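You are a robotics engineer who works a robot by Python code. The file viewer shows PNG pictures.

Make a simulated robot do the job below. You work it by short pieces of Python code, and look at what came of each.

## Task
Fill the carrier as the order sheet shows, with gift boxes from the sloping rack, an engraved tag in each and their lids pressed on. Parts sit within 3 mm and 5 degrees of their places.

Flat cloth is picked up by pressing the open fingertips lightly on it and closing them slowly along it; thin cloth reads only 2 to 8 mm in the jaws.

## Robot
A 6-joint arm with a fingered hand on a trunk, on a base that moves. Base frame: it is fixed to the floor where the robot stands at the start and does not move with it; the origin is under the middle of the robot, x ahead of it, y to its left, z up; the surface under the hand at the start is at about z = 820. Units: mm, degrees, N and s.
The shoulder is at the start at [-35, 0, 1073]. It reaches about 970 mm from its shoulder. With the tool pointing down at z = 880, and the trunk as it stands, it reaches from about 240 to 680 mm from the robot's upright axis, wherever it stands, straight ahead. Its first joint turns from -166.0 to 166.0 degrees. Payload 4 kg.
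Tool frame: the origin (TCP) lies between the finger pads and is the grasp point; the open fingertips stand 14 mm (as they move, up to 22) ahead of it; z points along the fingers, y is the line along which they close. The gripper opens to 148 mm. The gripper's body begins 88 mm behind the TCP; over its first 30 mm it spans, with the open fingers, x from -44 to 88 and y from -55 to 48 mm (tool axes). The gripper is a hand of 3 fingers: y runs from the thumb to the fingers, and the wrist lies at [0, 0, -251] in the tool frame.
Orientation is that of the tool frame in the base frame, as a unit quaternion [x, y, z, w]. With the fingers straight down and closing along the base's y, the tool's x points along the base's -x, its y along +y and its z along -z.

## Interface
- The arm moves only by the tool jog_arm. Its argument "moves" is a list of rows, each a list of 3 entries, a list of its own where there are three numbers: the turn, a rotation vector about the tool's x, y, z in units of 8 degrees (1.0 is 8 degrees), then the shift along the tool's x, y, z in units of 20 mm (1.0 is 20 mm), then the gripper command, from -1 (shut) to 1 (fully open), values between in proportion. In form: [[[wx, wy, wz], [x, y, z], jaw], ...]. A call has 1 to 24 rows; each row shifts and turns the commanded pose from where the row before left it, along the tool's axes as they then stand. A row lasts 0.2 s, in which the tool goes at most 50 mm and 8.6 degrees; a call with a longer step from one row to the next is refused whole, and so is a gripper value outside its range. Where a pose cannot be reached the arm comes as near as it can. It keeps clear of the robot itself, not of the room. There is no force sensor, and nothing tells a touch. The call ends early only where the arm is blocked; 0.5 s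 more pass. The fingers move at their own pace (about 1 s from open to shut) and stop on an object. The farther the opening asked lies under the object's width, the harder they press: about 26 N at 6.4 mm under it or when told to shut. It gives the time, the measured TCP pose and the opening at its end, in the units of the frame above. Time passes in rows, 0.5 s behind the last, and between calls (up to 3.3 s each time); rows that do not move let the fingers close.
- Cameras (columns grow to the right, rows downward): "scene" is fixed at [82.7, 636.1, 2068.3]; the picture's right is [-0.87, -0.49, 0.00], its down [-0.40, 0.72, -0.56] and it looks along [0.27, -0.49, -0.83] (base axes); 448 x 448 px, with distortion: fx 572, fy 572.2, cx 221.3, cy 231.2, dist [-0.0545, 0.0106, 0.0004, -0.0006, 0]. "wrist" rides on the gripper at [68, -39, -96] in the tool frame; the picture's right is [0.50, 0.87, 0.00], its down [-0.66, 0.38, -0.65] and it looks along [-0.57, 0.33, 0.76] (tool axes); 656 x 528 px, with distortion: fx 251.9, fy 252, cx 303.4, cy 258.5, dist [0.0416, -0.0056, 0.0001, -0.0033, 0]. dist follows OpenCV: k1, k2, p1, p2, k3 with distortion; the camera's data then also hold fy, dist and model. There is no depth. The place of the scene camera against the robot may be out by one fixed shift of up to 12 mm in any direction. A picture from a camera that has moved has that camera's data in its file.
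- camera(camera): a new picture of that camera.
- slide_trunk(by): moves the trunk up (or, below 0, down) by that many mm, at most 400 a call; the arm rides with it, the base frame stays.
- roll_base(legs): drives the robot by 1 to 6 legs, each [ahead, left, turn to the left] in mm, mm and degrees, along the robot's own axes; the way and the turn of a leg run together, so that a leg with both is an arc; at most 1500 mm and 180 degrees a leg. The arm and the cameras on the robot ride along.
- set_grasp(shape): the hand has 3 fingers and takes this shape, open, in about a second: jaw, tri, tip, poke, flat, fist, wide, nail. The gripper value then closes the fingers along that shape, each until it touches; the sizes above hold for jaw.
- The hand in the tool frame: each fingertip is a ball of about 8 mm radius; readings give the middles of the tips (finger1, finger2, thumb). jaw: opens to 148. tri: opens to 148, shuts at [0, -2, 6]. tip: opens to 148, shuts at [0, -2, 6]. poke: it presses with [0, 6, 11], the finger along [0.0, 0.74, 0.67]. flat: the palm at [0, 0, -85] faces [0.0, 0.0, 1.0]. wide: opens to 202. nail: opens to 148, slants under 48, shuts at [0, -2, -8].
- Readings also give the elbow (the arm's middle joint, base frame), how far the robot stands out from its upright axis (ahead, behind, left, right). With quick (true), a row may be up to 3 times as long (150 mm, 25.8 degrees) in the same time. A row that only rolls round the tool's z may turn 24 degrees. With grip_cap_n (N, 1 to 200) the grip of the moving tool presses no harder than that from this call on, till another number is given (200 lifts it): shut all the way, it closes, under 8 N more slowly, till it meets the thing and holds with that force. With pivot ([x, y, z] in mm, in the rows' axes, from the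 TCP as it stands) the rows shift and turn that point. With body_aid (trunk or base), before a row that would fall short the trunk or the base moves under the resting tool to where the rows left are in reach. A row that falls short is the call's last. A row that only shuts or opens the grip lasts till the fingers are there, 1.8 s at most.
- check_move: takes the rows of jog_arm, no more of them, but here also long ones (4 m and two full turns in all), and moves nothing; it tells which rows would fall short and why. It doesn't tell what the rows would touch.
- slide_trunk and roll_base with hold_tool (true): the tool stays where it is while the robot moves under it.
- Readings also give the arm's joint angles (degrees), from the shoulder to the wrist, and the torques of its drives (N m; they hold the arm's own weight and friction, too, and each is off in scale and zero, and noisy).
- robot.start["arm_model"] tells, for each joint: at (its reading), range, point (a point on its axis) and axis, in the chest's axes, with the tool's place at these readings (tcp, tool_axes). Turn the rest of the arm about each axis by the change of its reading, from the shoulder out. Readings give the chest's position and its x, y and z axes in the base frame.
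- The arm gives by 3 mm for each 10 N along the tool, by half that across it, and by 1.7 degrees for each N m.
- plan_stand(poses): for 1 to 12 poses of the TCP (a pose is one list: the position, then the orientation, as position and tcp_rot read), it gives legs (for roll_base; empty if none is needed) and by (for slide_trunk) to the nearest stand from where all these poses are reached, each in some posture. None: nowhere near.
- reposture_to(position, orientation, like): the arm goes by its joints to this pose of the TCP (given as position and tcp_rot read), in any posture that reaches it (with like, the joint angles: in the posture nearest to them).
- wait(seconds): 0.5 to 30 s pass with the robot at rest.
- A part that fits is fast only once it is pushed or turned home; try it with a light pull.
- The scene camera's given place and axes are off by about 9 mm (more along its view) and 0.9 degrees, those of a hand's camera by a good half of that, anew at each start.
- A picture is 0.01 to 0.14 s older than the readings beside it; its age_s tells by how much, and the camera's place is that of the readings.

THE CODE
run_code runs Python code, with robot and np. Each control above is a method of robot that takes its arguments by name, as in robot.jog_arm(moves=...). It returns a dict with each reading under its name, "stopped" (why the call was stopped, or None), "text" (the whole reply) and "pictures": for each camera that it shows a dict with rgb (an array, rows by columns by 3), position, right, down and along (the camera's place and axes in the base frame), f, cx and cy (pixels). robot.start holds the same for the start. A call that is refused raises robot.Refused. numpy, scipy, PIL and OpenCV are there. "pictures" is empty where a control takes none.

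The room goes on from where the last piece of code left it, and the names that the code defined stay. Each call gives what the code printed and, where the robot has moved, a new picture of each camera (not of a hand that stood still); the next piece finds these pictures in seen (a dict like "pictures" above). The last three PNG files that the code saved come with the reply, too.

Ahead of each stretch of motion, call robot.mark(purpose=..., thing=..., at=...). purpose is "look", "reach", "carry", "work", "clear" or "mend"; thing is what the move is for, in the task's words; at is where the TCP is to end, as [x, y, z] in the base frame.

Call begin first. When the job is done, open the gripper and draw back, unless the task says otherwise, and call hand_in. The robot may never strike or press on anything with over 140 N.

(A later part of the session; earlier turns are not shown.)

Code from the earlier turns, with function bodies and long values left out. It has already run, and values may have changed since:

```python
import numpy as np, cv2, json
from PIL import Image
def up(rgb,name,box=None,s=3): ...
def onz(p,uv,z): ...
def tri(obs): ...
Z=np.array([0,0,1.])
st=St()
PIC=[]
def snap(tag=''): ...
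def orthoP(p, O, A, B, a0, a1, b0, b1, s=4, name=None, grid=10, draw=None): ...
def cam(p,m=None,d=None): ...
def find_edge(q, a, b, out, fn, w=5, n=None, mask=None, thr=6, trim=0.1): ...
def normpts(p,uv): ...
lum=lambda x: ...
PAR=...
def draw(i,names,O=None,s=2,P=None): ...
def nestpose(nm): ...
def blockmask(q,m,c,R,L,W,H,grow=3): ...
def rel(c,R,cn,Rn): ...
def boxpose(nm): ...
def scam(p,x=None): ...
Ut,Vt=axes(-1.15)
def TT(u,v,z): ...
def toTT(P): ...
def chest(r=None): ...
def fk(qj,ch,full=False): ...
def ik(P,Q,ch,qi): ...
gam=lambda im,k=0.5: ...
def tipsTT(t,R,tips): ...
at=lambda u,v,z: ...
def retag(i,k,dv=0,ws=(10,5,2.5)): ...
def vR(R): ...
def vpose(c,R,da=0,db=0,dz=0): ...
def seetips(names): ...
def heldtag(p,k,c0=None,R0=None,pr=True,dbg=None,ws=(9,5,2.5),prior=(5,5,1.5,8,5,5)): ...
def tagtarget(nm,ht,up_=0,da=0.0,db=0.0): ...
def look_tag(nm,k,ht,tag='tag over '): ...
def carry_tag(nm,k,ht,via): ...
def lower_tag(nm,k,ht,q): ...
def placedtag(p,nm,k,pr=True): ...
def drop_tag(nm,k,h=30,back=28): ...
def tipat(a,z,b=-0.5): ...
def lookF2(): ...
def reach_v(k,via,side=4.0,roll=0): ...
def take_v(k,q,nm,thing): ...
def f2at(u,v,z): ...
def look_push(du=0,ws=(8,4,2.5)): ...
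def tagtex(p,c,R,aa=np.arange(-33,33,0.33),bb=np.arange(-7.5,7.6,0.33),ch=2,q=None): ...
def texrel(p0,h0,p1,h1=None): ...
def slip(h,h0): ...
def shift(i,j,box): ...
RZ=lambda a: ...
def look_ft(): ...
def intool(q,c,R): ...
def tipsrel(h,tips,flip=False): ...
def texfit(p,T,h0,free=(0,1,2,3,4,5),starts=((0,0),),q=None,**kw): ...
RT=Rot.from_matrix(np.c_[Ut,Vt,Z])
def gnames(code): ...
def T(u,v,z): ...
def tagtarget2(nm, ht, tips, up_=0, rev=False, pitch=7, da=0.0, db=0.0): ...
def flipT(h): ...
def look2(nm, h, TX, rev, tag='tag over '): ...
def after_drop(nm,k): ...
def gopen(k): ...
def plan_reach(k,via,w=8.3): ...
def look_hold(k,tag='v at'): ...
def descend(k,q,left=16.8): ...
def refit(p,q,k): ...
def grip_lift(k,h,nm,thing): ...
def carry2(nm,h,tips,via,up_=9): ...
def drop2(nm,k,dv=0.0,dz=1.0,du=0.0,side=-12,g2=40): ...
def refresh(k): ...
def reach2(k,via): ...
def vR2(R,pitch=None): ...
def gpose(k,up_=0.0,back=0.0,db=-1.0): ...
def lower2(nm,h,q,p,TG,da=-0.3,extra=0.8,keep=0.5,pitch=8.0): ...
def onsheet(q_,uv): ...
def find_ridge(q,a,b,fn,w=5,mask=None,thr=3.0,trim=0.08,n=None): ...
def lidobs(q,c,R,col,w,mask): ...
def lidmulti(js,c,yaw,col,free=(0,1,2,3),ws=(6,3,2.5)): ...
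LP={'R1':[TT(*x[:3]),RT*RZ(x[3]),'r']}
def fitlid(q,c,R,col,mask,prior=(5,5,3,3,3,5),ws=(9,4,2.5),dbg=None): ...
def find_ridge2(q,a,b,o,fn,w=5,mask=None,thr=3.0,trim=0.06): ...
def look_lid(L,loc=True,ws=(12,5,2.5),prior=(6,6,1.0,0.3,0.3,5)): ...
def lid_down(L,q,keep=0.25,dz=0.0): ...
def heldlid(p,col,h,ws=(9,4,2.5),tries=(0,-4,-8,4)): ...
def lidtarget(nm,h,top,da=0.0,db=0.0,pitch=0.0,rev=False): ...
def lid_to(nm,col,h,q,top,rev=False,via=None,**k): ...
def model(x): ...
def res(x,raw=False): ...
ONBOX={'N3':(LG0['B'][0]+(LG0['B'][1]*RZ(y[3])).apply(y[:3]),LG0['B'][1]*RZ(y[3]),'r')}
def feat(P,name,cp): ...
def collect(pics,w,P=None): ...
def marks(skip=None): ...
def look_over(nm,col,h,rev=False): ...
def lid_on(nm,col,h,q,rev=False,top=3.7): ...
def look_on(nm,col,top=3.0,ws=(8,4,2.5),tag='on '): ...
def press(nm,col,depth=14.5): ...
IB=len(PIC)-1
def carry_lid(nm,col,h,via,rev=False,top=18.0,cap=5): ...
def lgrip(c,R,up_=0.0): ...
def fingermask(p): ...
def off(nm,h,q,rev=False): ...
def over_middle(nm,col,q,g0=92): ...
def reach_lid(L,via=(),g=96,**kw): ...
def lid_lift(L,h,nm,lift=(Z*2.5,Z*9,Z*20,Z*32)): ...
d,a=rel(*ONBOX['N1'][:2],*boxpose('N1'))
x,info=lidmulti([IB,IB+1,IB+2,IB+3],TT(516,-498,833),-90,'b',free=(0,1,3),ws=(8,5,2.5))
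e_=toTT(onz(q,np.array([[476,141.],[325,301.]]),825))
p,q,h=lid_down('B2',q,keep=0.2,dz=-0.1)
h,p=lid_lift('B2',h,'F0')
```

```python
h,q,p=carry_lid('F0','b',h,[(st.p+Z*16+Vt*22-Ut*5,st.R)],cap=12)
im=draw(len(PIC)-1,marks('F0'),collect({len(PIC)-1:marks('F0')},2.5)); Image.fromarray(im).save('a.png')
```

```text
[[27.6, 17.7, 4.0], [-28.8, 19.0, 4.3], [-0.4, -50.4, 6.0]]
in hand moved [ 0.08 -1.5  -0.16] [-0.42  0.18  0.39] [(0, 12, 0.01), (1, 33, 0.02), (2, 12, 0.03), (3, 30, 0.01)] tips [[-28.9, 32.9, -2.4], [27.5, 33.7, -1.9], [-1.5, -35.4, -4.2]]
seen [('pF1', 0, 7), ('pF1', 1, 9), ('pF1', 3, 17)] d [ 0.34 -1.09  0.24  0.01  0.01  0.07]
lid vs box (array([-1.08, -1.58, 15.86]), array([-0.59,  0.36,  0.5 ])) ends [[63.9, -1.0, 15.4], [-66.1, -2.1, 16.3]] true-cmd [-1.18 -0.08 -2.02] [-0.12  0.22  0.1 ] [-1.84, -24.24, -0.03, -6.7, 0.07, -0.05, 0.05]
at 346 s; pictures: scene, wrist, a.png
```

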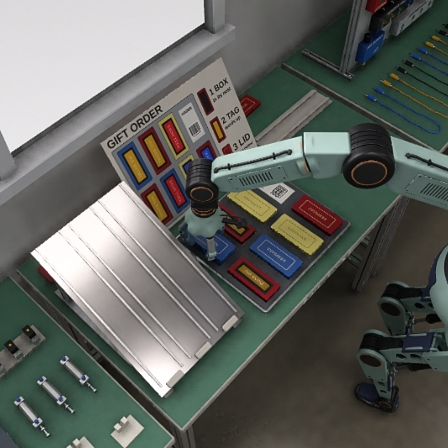

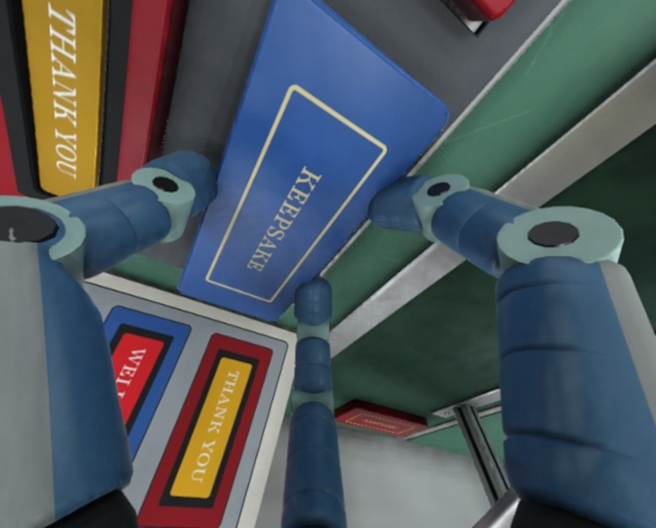

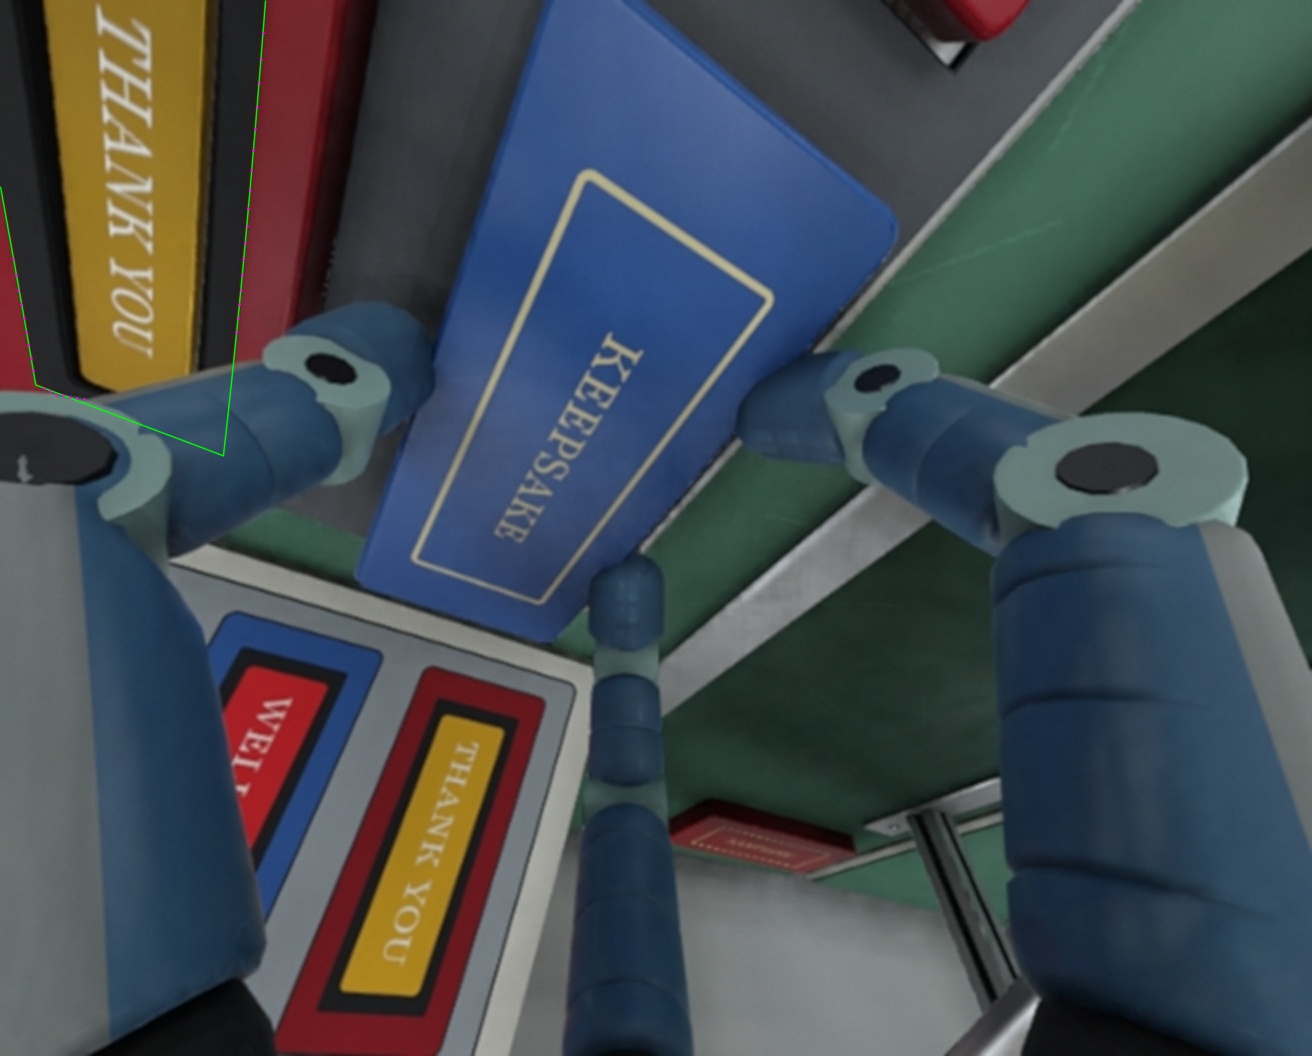

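```python
cn,Rn=nestpose('N0'); cn=cn.copy(); cn[2]=PAR['cz']; M=Rn.as_matrix()
js=[j for j,p_ in enumerate(PIC) if p_['tag']=='tag in N0']+[len(PIC)-1]
ims=[orthoP(dict(cam(PIC[j]),rgb=gam(PIC[j]['rgb'],0.6)),cn,M[:,0],M[:,1],52,80,14,46,20,None,grid=2) for j in js]
Image.fromarray(np.hstack(ims)).save('a.png')
```

```text
at 346 s; pictures: a.png
```

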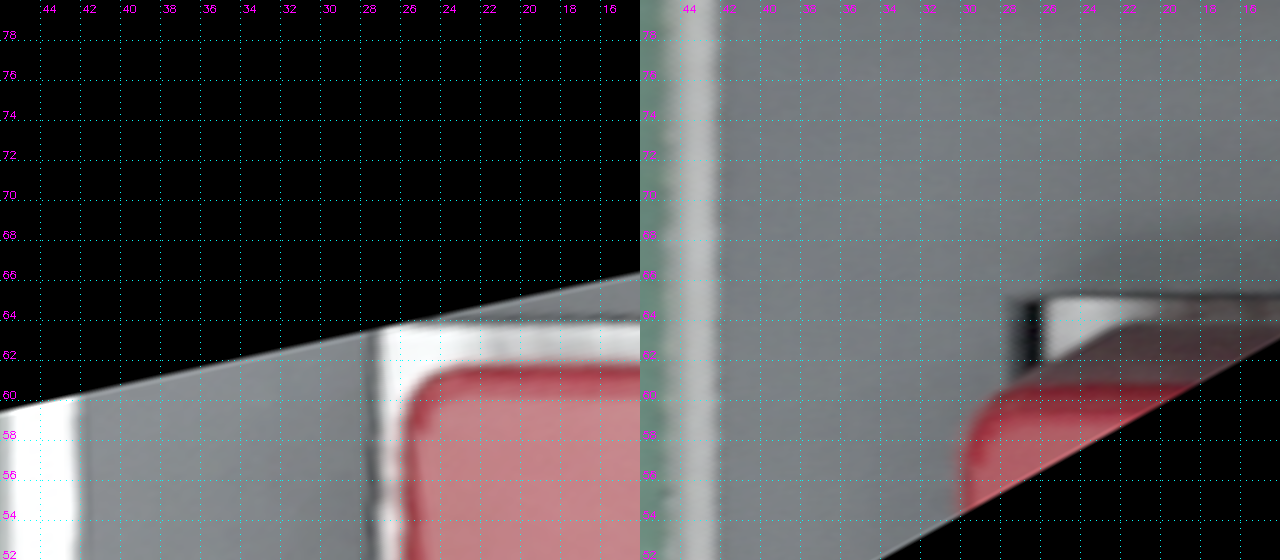

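```python
_feat4=feat
def feat(P,name,cp):
    if name=='eN0':
        cn,Rn=nestpose('N0'); cn=cn.copy(); cn[2]=P['cz']; M=Rn.as_matrix(); a=cn+M[:,0]*64.3
        return [(a+M[:,1]*25,a+M[:,1]*21.5,M[:,0])],lum
    return _feat4(P,name,cp)
_marks1=marks; EXTRA=['eN0']
def marks(skip=None): return _marks1(skip)+EXTRA
def collect(pics,w,P=None):
    P=P or PAR; O=[]
    for i,names in pics.items():
        p=PIC[i]; q=cam(p); m=fingermask(p); m2=m.copy()
        for nm in p.get('filled',[]): blockmask(q,m2,*nestpose(nm),127,55,11)
        for nm in names:
            E,fn=feat(P,nm,q['position'])
            for j,(a,b,o) in enumerate(E):
                if nm[0]=='L': uv=find_ridge2(q,a,b,o,fn,w,m,thr=3)
                else: uv=find_edge(q,a,b,o,fn,w,mask=m if nm[0] in 'pe' else m2,n=8 if nm[0]=='e' else 30,trim=0.04)
                if len(uv)>=3: O.append((i,nm,j,normpts(p,uv),uv))
    return O
h,q,p=look_over('F0','b',h)
h,q,p=lid_to('F0','b',h,q,13.4)
im=draw(len(PIC)-1,marks('F0'),collect({len(PIC)-1:marks('F0')},2.5)); Image.fromarray(im[:700]).save('a.png')
```

```text
in hand moved [-0. -0.  0.] [-0.  0.  0.] [(0, 12, 0.02), (1, 33, 0.02), (2, 12, 0.03), (3, 30, 0.01)] tips [[-28.9, 32.9, -2.4], [27.5, 33.7, -1.9], [-1.5, -35.4, -4.2]]
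seen [('pF1', 0, 6), ('pF1', 1, 9), ('pF1', 3, 17), ('eN0', 0, 8)] d [-0.22 -0.77  0.62  0.03  0.03  0.15]
lid vs box (array([-1.68, -1.4 , 16.23]), array([-0.57,  0.39,  0.57])) ends [[63.3, -0.7, 15.8], [-66.7, -2.0, 16.7]] true-cmd [-1.8   0.1  -1.64] [-0.1   0.24  0.18] [-1.84, -24.24, -0.03, -6.7, 0.07, -0.05, 0.05]
move [ 1.8  1.4 -2.7]
in hand moved [ 0.01  0.01 -0.  ] [ 0.    0.   -0.03] [(0, 12, 0.02), (1, 33, 0.02), (2, 12, 0.03), (3, 30, 0.01)] tips [[-28.9, 32.9, -2.4], [27.5, 33.7, -1.9], [-1.5, -35.4, -4.2]]
seen [('pF1', 0, 4), ('pF1', 3, 17), ('eN0', 0, 8)] d [-0.56  0.26  0.73 -0.01  0.02  0.05]
lid vs box (array([ 0.49,  0.34, 12.92]), array([-0.23, -0.13, -0.06])) ends [[65.5, 0.3, 13.1], [-64.5, 0.4, 12.8]] true-cmd [-1.32  0.44 -2.18] [-0.35  0.17  0.14] [-1.62, -24.29, 0.02, -6.55, 0.03, -0.05, 0.04]
at 347 s; pictures: scene, wrist, a.png
```

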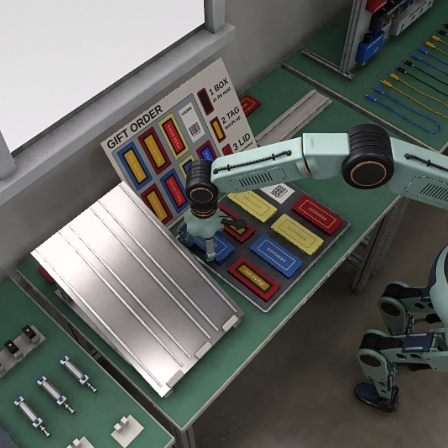

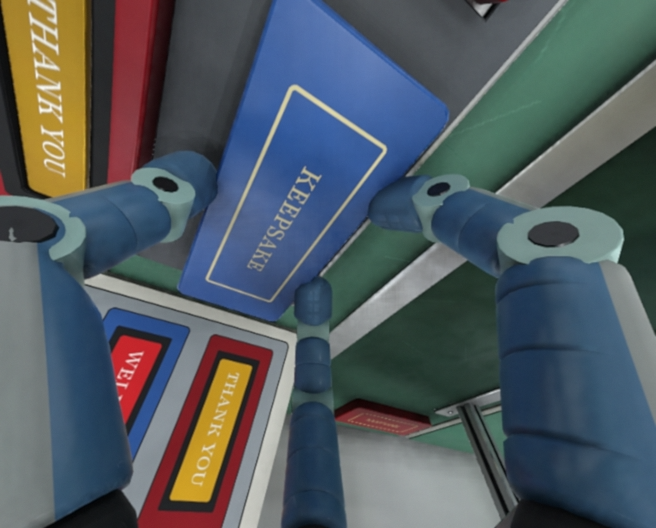

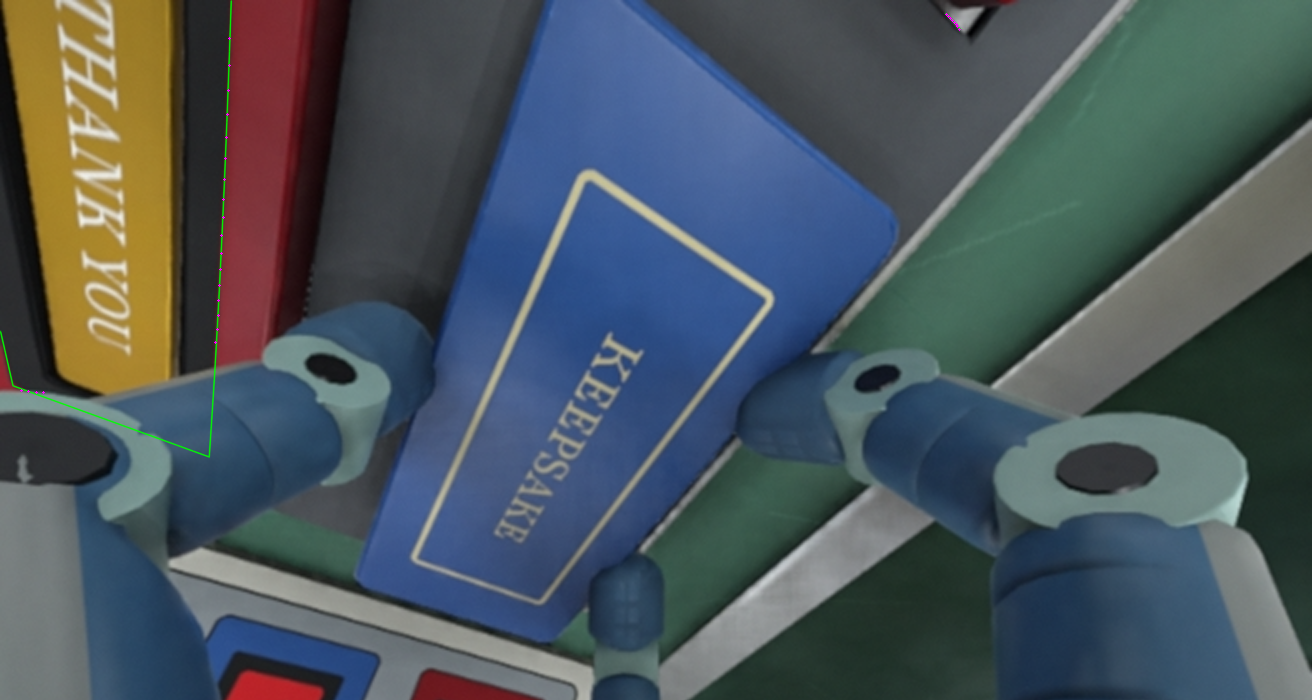

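```python
q['t']=q['t']-Ut*0.2-Vt*0.2
h,q,p=lid_on('F0','b',h,q)
```

```text
move [-0.3 -0.2 -9.2]
[[27.6, 17.7, 4.0], [-28.8, 19.0, 4.3], [-0.4, -50.4, 6.0]]
in hand moved [ 0.05  0.06 -0.  ] [ 0.02  0.14 -0.16] [(0, 12, 0.02), (1, 33, 0.02), (2, 12, 0.03), (3, 30, 0.01)] tips [[-29.1, 32.7, -2.5], [27.3, 33.8, -1.8], [-1.4, -35.5, -4.2]]
seen [('pF1', 3, 17), ('eN0', 0, 8)] d [ 0.32 -0.61  0.13 -0.01  0.01  0.03]
lid vs box (array([ 0.2 , -0.75,  4.35]), array([ 0.14,  0.43, -0.23])) ends [[65.2, -1.0, 3.9], [-64.8, -0.5, 4.8]] true-cmd [-1.34 -0.57 -1.49] [-0.16  0.42  0.08] [-1.51, -23.74, 0.13, -7.06, -0.05, -0.07, 0.03]
at 349 s; pictures: scene, wrist, a.png
```

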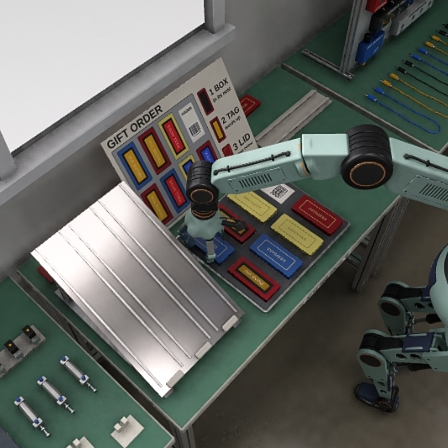

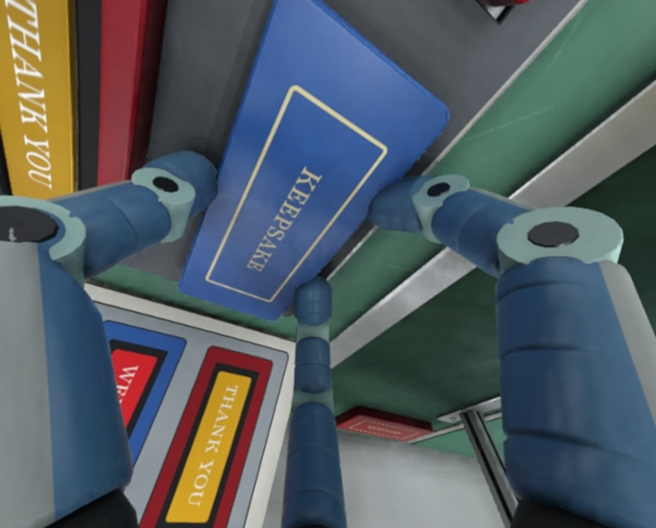

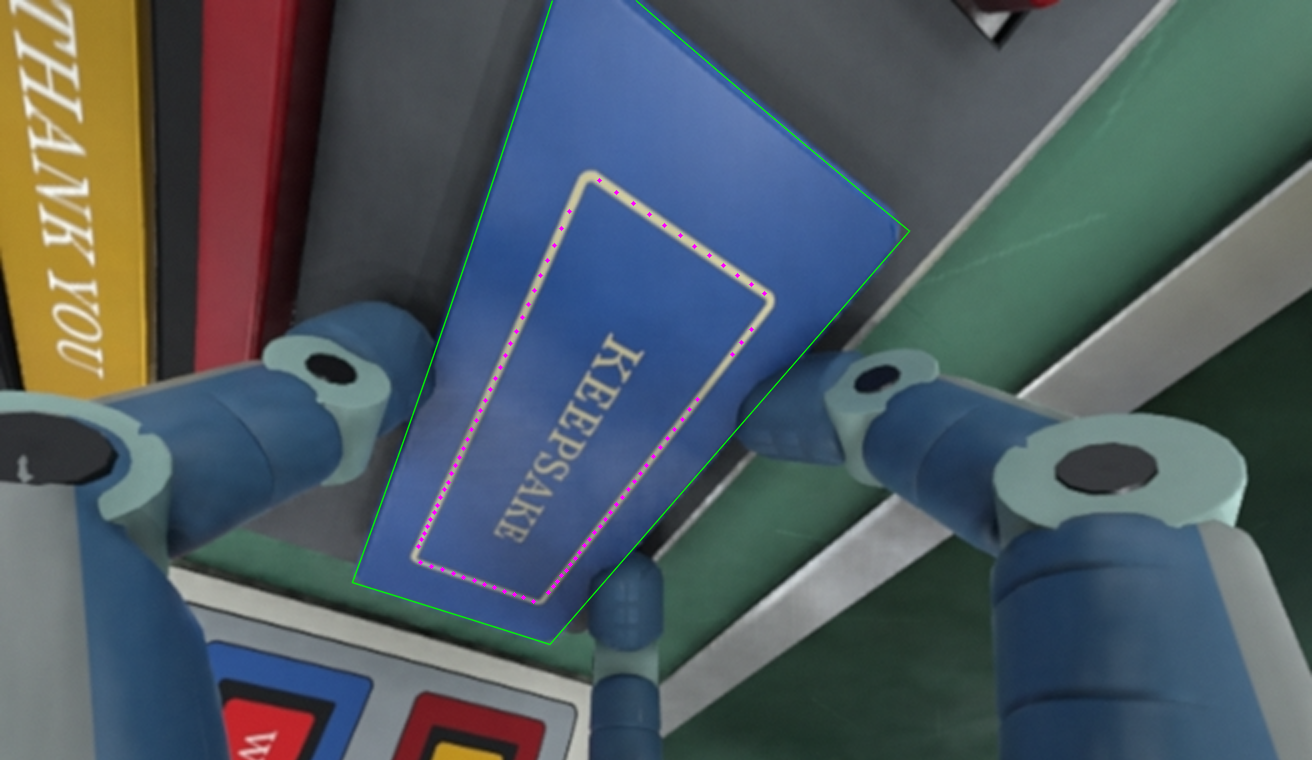

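```python
p,q=over_middle('F0','b',q)
d,a=rel(*ONBOX['F0'][:2],*boxpose('F0')); assert d[2]<5.4 and np.abs(a[:2]).max()<1
p,q=press('F0','b',15.5)
```

```text
F0 lid vs box (array([ 0.21, -1.05,  4.18]), array([-0.06, -0.12, -0.26])) [(0, 8, 0.03), (1, 13, 0.02), (2, 12, 0.02), (3, 9, 0.03)] TCP over lid [ 0.2  1.4 15.6] true-cmd [-1.  -0.2 -1.5] [-1.64, -23.74, 0.09, -6.66, -0.01, -0.02, 0.05]
F0 lid vs box (array([ 0.14, -0.65,  2.74]), array([ 0.03, -0.18, -0.21])) [(0, 9, 0.02), (1, 12, 0.02), (2, 12, 0.02), (3, 7, 0.04)] TCP over lid [ 0.4  1.  12.7] true-cmd [-0.9 -0.2  9.7] [-1.9, -8.84, 0.06, -0.26, 0.42, -0.26, 0.03]
torque change [-0.3 14.9 -0.   6.4  0.4 -0.2 -0. ] [[17.5, 10.9, 5.0], [-17.7, 10.6, 4.5], [0.5, -20.4, 5.1]]
F0 lid vs box (array([ 0.14, -0.59,  3.02]), array([-0.05, -0.13, -0.23])) [(0, 8, 0.03), (1, 14, 0.02), (2, 12, 0.02), (3, 10, 0.01)] TCP over lid [ 0.4  1.1 17.8] true-cmd [-0.9 -0.  -1.5] [-1.55, -23.69, 0.1, -6.53, 0.04, -0.09, 0.02]
at 354 s; pictures: scene, wrist, a.png
```

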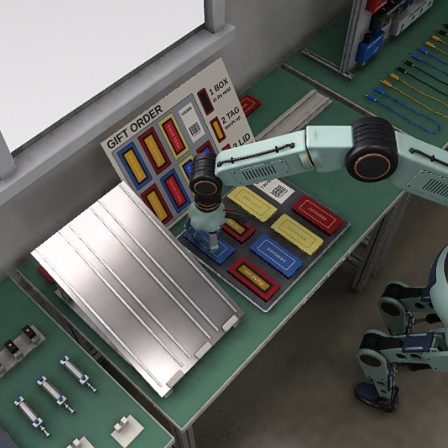

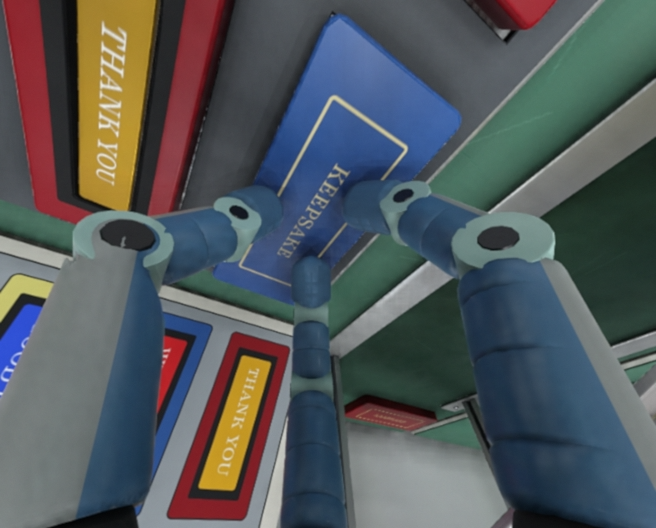

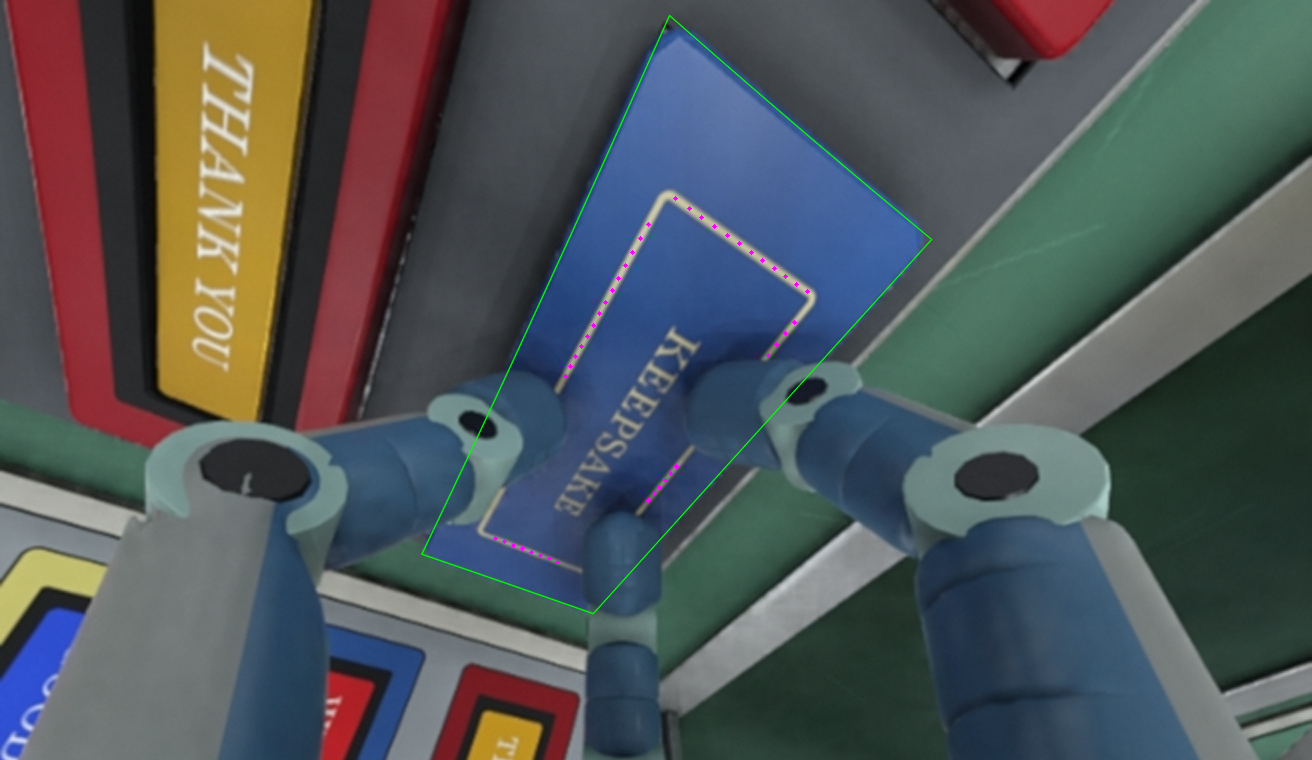

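```python
n=len(PIC); print([(j,PIC[j]['tag']) for j in range(n-12,n)])
js2=[j for j in range(108,135) if PIC[j]['tag'] in('v at','v low')]
x,info=lidmulti(js2,TT(755,-357,833),-90,'r',free=(0,1,3),ws=(8,4,2.5)); print('R2',x.round(1),[(a,b,c_,d_) for a,b,c_,d_ in info][:14]); LP['R2']=[TT(*x[:3]),RT*RZ(x[3]),'r']
ims=[orthoP(dict(cam(PIC[j]),rgb=gam(PIC[j]['rgb'],0.6)),Z*833,Ut,Vt,690,830,-450,-250,4,None,grid=10) for j in (js2[0],js2[-2])]
Image.fromarray(np.hstack(ims)).save('a.png')
js3=[j for j in range(n-7,n)]
ims=[orthoP(dict(cam(PIC[j]),rgb=gam(PIC[j]['rgb'],0.6)),Z*833,Ut,Vt,600,860,230,520,3,None,grid=20) for j in (js3[0],js3[-1])]
Image.fromarray(np.hstack(ims)).save('b.png')
up(gam(PIC[js3[0]]['rgb'],0.6),'c.png',(320,330,520,528),5)
```

```text
[(188, 'on N1'), (189, 'lid B2'), (190, 'lid B2'), (191, 'lid grip'), (192, 'lid lift'), (193, 'lid over F0'), (194, 'lid over F0'), (195, 'lid over F0'), (196, 'lid over F0'), (197, 'on F0'), (198, 'on F0'), (199, 'on F0')]
R2 [ 759.8 -361.9  833.   -87.5   94.9   35.6] [(109, 1, 22, -0.12), (109, 2, 5, 0.05), (109, 3, 25, 0.29), (110, 1, 22, -0.13), (110, 2, 5, 0.03), (110, 3, 25, 0.3), (111, 1, 21, -0.02), (111, 2, 6, -0.13), (111, 3, 20, -0.27), (117, 1, 16, -0.14), (117, 2, 10, -0.18), (117, 3, 15, 0.08), (118, 1, 13, 0.08), (118, 2, 10, -0.31)]
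at 354 s; pictures: a.png, b.png, c.png
```

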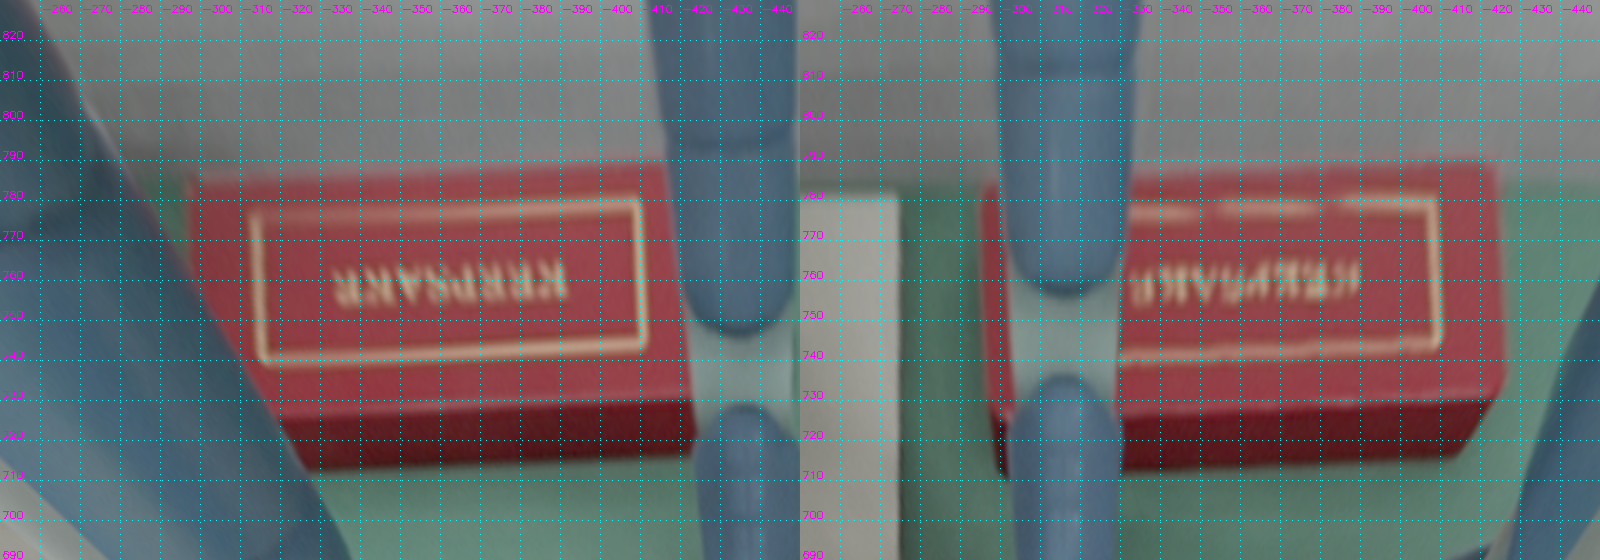

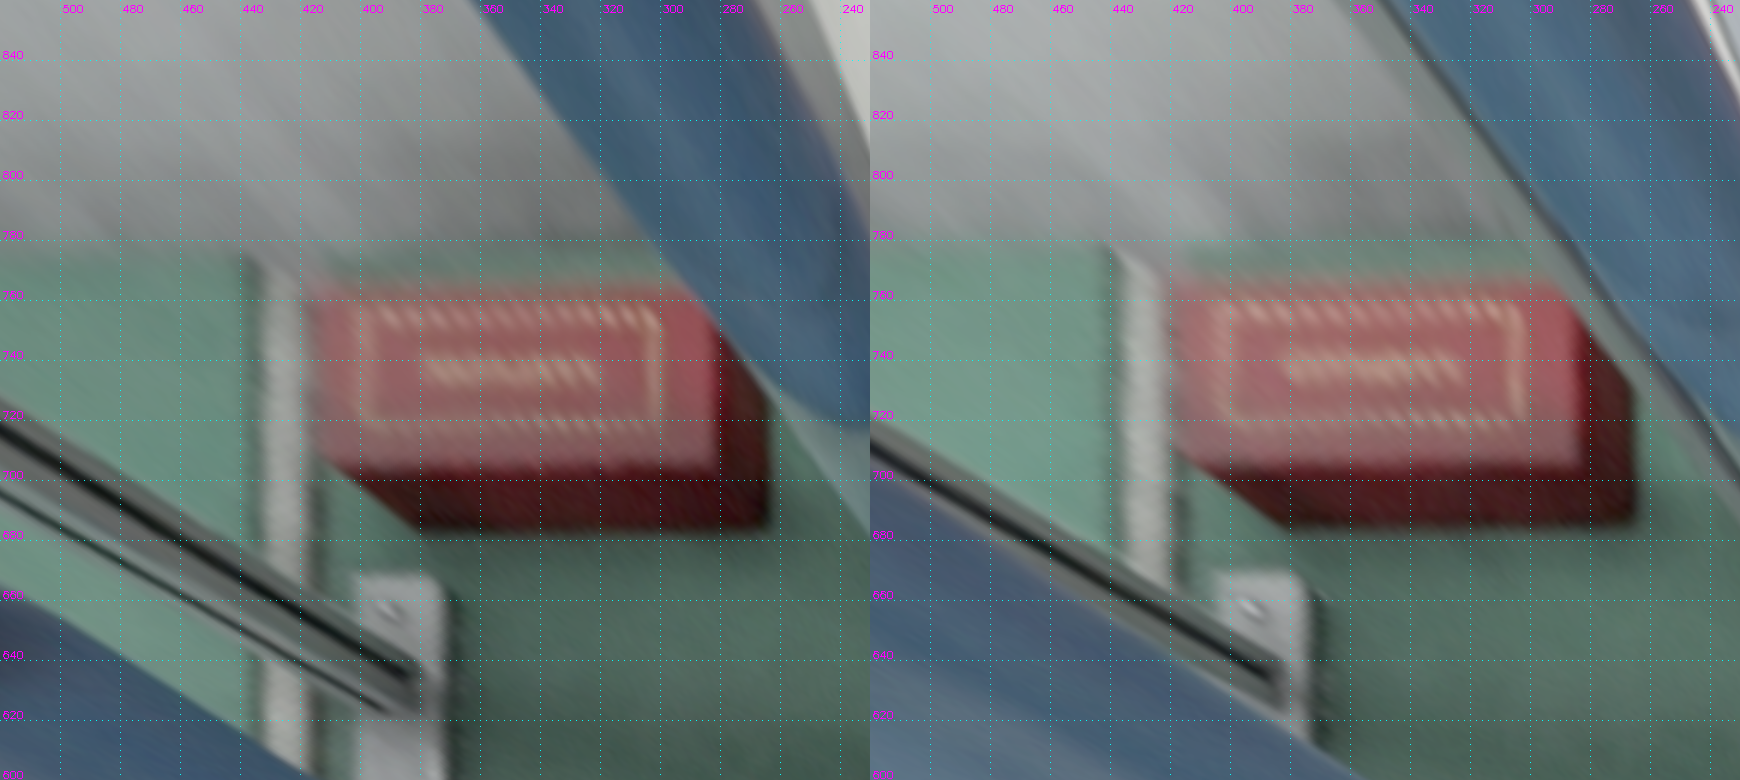

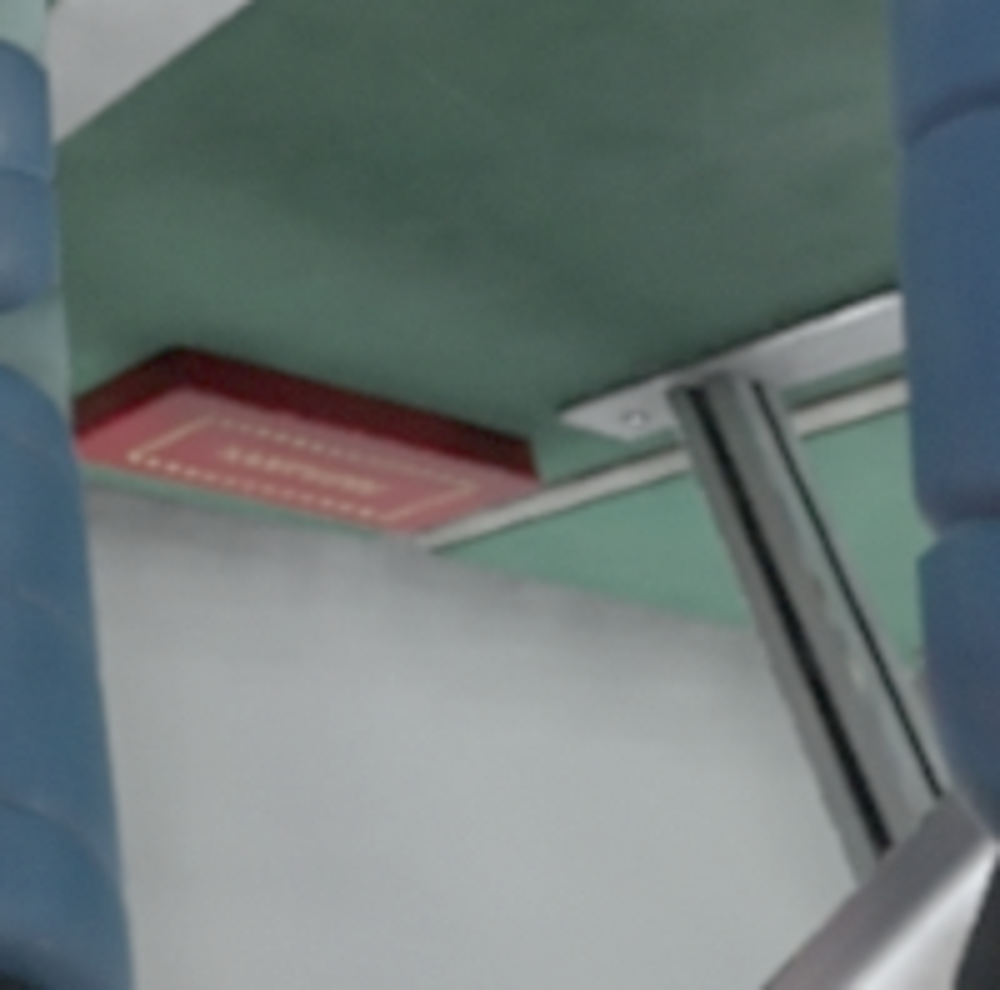

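```python
sc=scam(seen['scene']); up(gam(seen['scene']['rgb'],0.7),'a.png',(170,0,330,130),7); up(gam(seen['scene']['rgb'],0.55),'b.png',(0,130,200,448),4)
print(toTT(sc['position']).round(0))
up(gam(PIC[189]['rgb'],0.7),'c.png',(230,300,560,528),4)
```

```text
[ -77.  630. 2078.]
at 354 s; pictures: a.png, b.png, c.png
```

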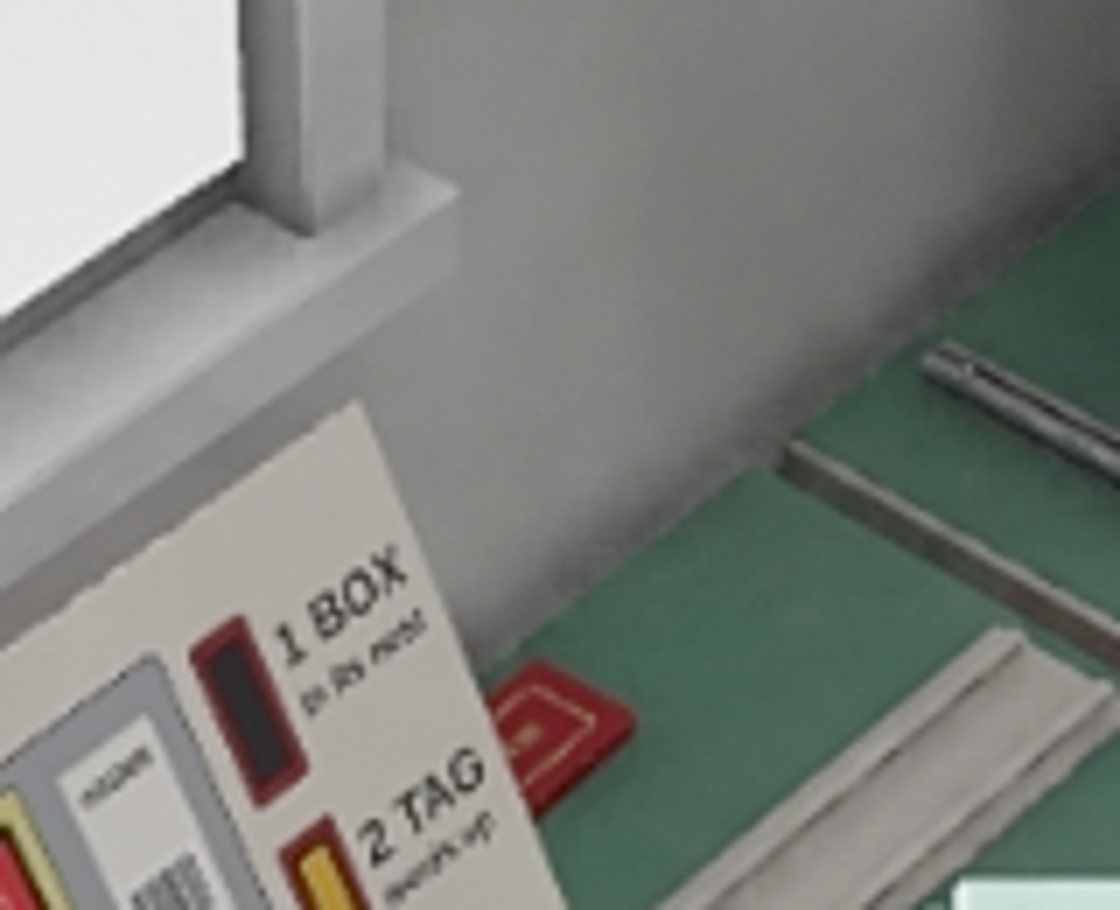

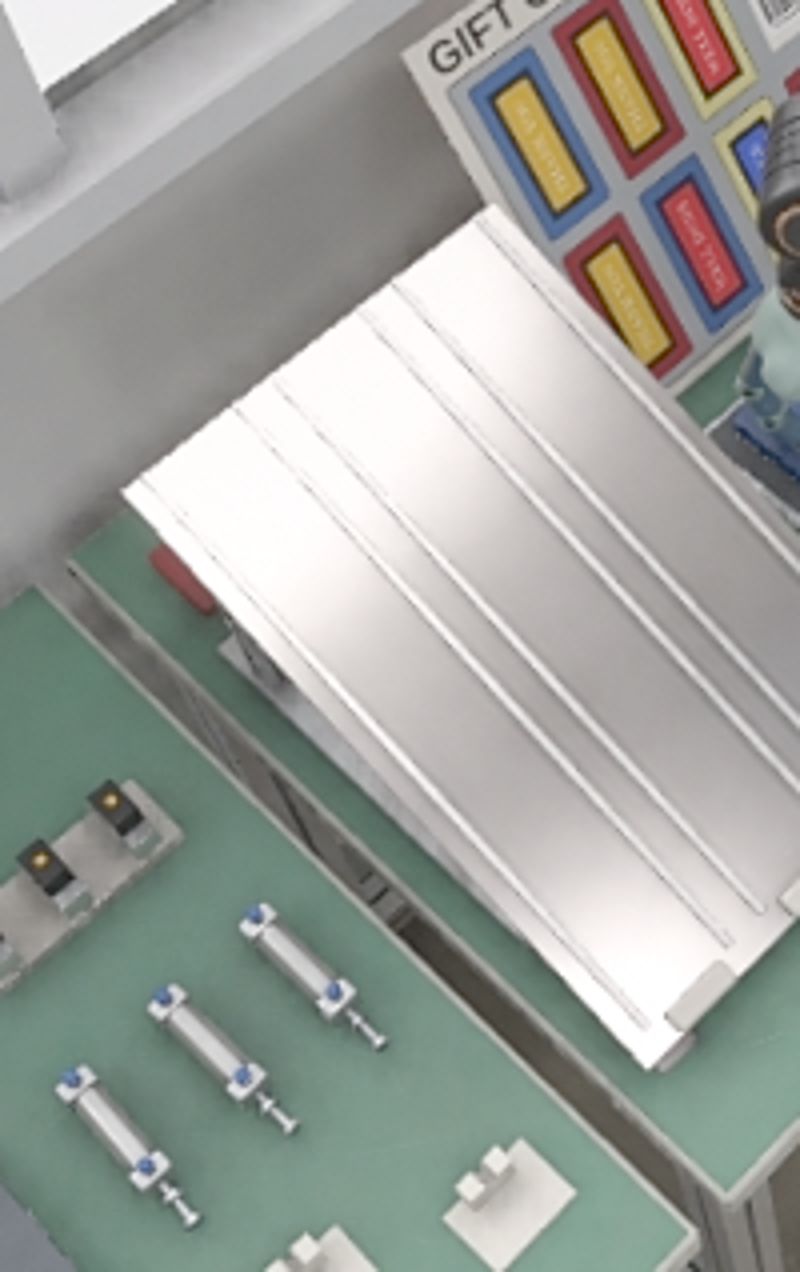

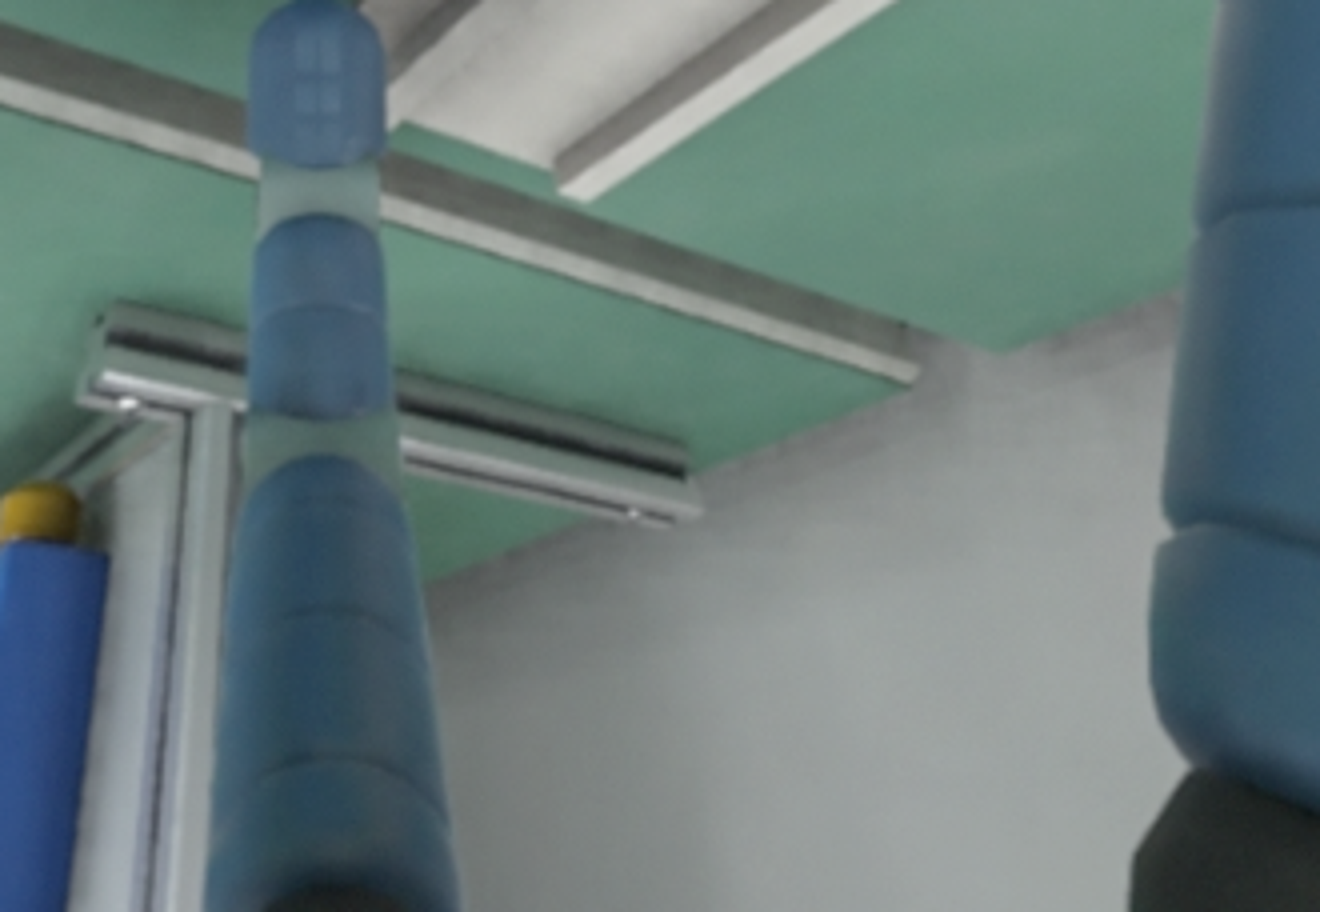

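```python
import inspect
r=robot.camera(camera='scene'); ps=r['pictures']['scene']
Image.fromarray(cv2.resize(ps['rgb'],None,fx=2.5,fy=2.5,interpolation=cv2.INTER_CUBIC)).save('a.png')
p=snap('now'); Image.fromarray(p['rgb']).save('b.png')
print(st.last['text'])
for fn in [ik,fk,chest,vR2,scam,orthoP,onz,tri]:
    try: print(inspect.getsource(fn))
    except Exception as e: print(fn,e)
print([(i,p['tag']) for i,p in enumerate(PIC)][-90:])
```

```text
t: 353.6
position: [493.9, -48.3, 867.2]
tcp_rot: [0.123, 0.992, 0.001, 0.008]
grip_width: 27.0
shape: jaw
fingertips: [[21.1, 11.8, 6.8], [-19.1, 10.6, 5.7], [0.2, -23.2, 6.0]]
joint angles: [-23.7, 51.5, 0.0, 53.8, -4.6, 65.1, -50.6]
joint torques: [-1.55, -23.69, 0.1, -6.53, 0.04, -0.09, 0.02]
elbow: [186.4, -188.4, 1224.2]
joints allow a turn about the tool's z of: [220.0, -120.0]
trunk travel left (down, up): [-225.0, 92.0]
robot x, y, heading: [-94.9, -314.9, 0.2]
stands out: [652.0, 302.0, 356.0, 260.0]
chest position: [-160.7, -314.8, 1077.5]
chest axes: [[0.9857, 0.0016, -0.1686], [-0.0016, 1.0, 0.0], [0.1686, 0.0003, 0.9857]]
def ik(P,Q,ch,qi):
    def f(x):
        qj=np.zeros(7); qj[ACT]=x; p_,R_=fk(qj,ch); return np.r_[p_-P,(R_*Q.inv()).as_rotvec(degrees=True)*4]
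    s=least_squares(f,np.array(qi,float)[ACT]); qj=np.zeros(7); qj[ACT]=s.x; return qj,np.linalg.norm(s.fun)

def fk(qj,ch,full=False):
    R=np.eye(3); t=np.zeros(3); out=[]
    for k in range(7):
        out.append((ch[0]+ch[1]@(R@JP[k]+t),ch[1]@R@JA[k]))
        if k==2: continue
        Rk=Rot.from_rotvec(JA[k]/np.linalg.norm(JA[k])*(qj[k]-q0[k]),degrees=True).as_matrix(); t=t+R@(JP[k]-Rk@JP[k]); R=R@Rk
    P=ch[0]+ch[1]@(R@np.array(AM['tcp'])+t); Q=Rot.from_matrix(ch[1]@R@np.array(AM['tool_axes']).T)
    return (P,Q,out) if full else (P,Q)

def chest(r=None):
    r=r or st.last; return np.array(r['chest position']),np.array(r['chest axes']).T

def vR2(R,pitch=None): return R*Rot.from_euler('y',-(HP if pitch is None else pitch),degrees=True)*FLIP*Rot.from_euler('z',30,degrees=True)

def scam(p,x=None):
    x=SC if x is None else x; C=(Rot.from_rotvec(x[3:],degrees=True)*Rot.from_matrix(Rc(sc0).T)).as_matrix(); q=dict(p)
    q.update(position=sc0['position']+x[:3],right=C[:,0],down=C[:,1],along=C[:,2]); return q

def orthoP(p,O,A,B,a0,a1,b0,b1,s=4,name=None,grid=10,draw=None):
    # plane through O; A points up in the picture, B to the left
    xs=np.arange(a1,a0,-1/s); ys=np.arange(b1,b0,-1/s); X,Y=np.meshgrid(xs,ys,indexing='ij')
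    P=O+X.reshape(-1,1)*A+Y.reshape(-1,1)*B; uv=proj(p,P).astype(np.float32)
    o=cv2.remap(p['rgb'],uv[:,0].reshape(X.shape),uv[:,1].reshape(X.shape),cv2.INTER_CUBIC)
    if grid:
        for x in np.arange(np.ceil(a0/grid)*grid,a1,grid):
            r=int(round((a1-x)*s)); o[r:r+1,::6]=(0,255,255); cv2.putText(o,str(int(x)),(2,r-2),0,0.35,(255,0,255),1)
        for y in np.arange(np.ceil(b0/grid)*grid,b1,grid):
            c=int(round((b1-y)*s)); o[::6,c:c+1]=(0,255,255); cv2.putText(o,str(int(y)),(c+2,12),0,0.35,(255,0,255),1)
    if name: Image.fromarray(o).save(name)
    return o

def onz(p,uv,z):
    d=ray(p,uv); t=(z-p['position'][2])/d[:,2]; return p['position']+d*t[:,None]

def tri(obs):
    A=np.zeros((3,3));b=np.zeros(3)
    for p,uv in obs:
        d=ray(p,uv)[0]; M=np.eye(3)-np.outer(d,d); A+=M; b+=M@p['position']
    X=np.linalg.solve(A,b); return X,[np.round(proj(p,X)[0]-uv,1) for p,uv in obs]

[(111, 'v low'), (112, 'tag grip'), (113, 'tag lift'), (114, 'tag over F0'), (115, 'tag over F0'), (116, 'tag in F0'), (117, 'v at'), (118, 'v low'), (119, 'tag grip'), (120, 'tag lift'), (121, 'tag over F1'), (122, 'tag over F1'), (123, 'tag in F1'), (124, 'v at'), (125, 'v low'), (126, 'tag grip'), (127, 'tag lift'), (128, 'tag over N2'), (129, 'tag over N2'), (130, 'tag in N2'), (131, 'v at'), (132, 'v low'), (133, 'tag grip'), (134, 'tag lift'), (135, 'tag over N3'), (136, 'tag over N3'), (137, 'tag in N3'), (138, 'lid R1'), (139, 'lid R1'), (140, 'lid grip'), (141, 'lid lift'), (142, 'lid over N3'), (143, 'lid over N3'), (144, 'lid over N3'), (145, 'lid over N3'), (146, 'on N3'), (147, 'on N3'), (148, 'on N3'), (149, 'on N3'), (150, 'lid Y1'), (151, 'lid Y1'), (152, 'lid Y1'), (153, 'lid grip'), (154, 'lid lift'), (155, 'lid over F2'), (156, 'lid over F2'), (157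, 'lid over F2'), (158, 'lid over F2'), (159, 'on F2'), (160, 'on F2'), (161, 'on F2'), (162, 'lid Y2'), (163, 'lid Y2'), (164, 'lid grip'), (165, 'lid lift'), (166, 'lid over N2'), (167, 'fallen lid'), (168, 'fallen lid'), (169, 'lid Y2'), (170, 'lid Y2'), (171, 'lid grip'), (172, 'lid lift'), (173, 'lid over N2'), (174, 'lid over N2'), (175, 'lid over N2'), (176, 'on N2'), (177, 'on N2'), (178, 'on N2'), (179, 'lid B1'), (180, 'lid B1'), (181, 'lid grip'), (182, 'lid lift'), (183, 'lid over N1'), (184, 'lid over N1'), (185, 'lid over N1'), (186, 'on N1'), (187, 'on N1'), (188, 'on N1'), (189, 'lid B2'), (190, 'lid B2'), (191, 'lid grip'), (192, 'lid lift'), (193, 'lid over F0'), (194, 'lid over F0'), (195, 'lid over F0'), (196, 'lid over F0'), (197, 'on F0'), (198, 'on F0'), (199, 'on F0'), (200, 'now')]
at 354 s; pictures: a.png, b.png
```

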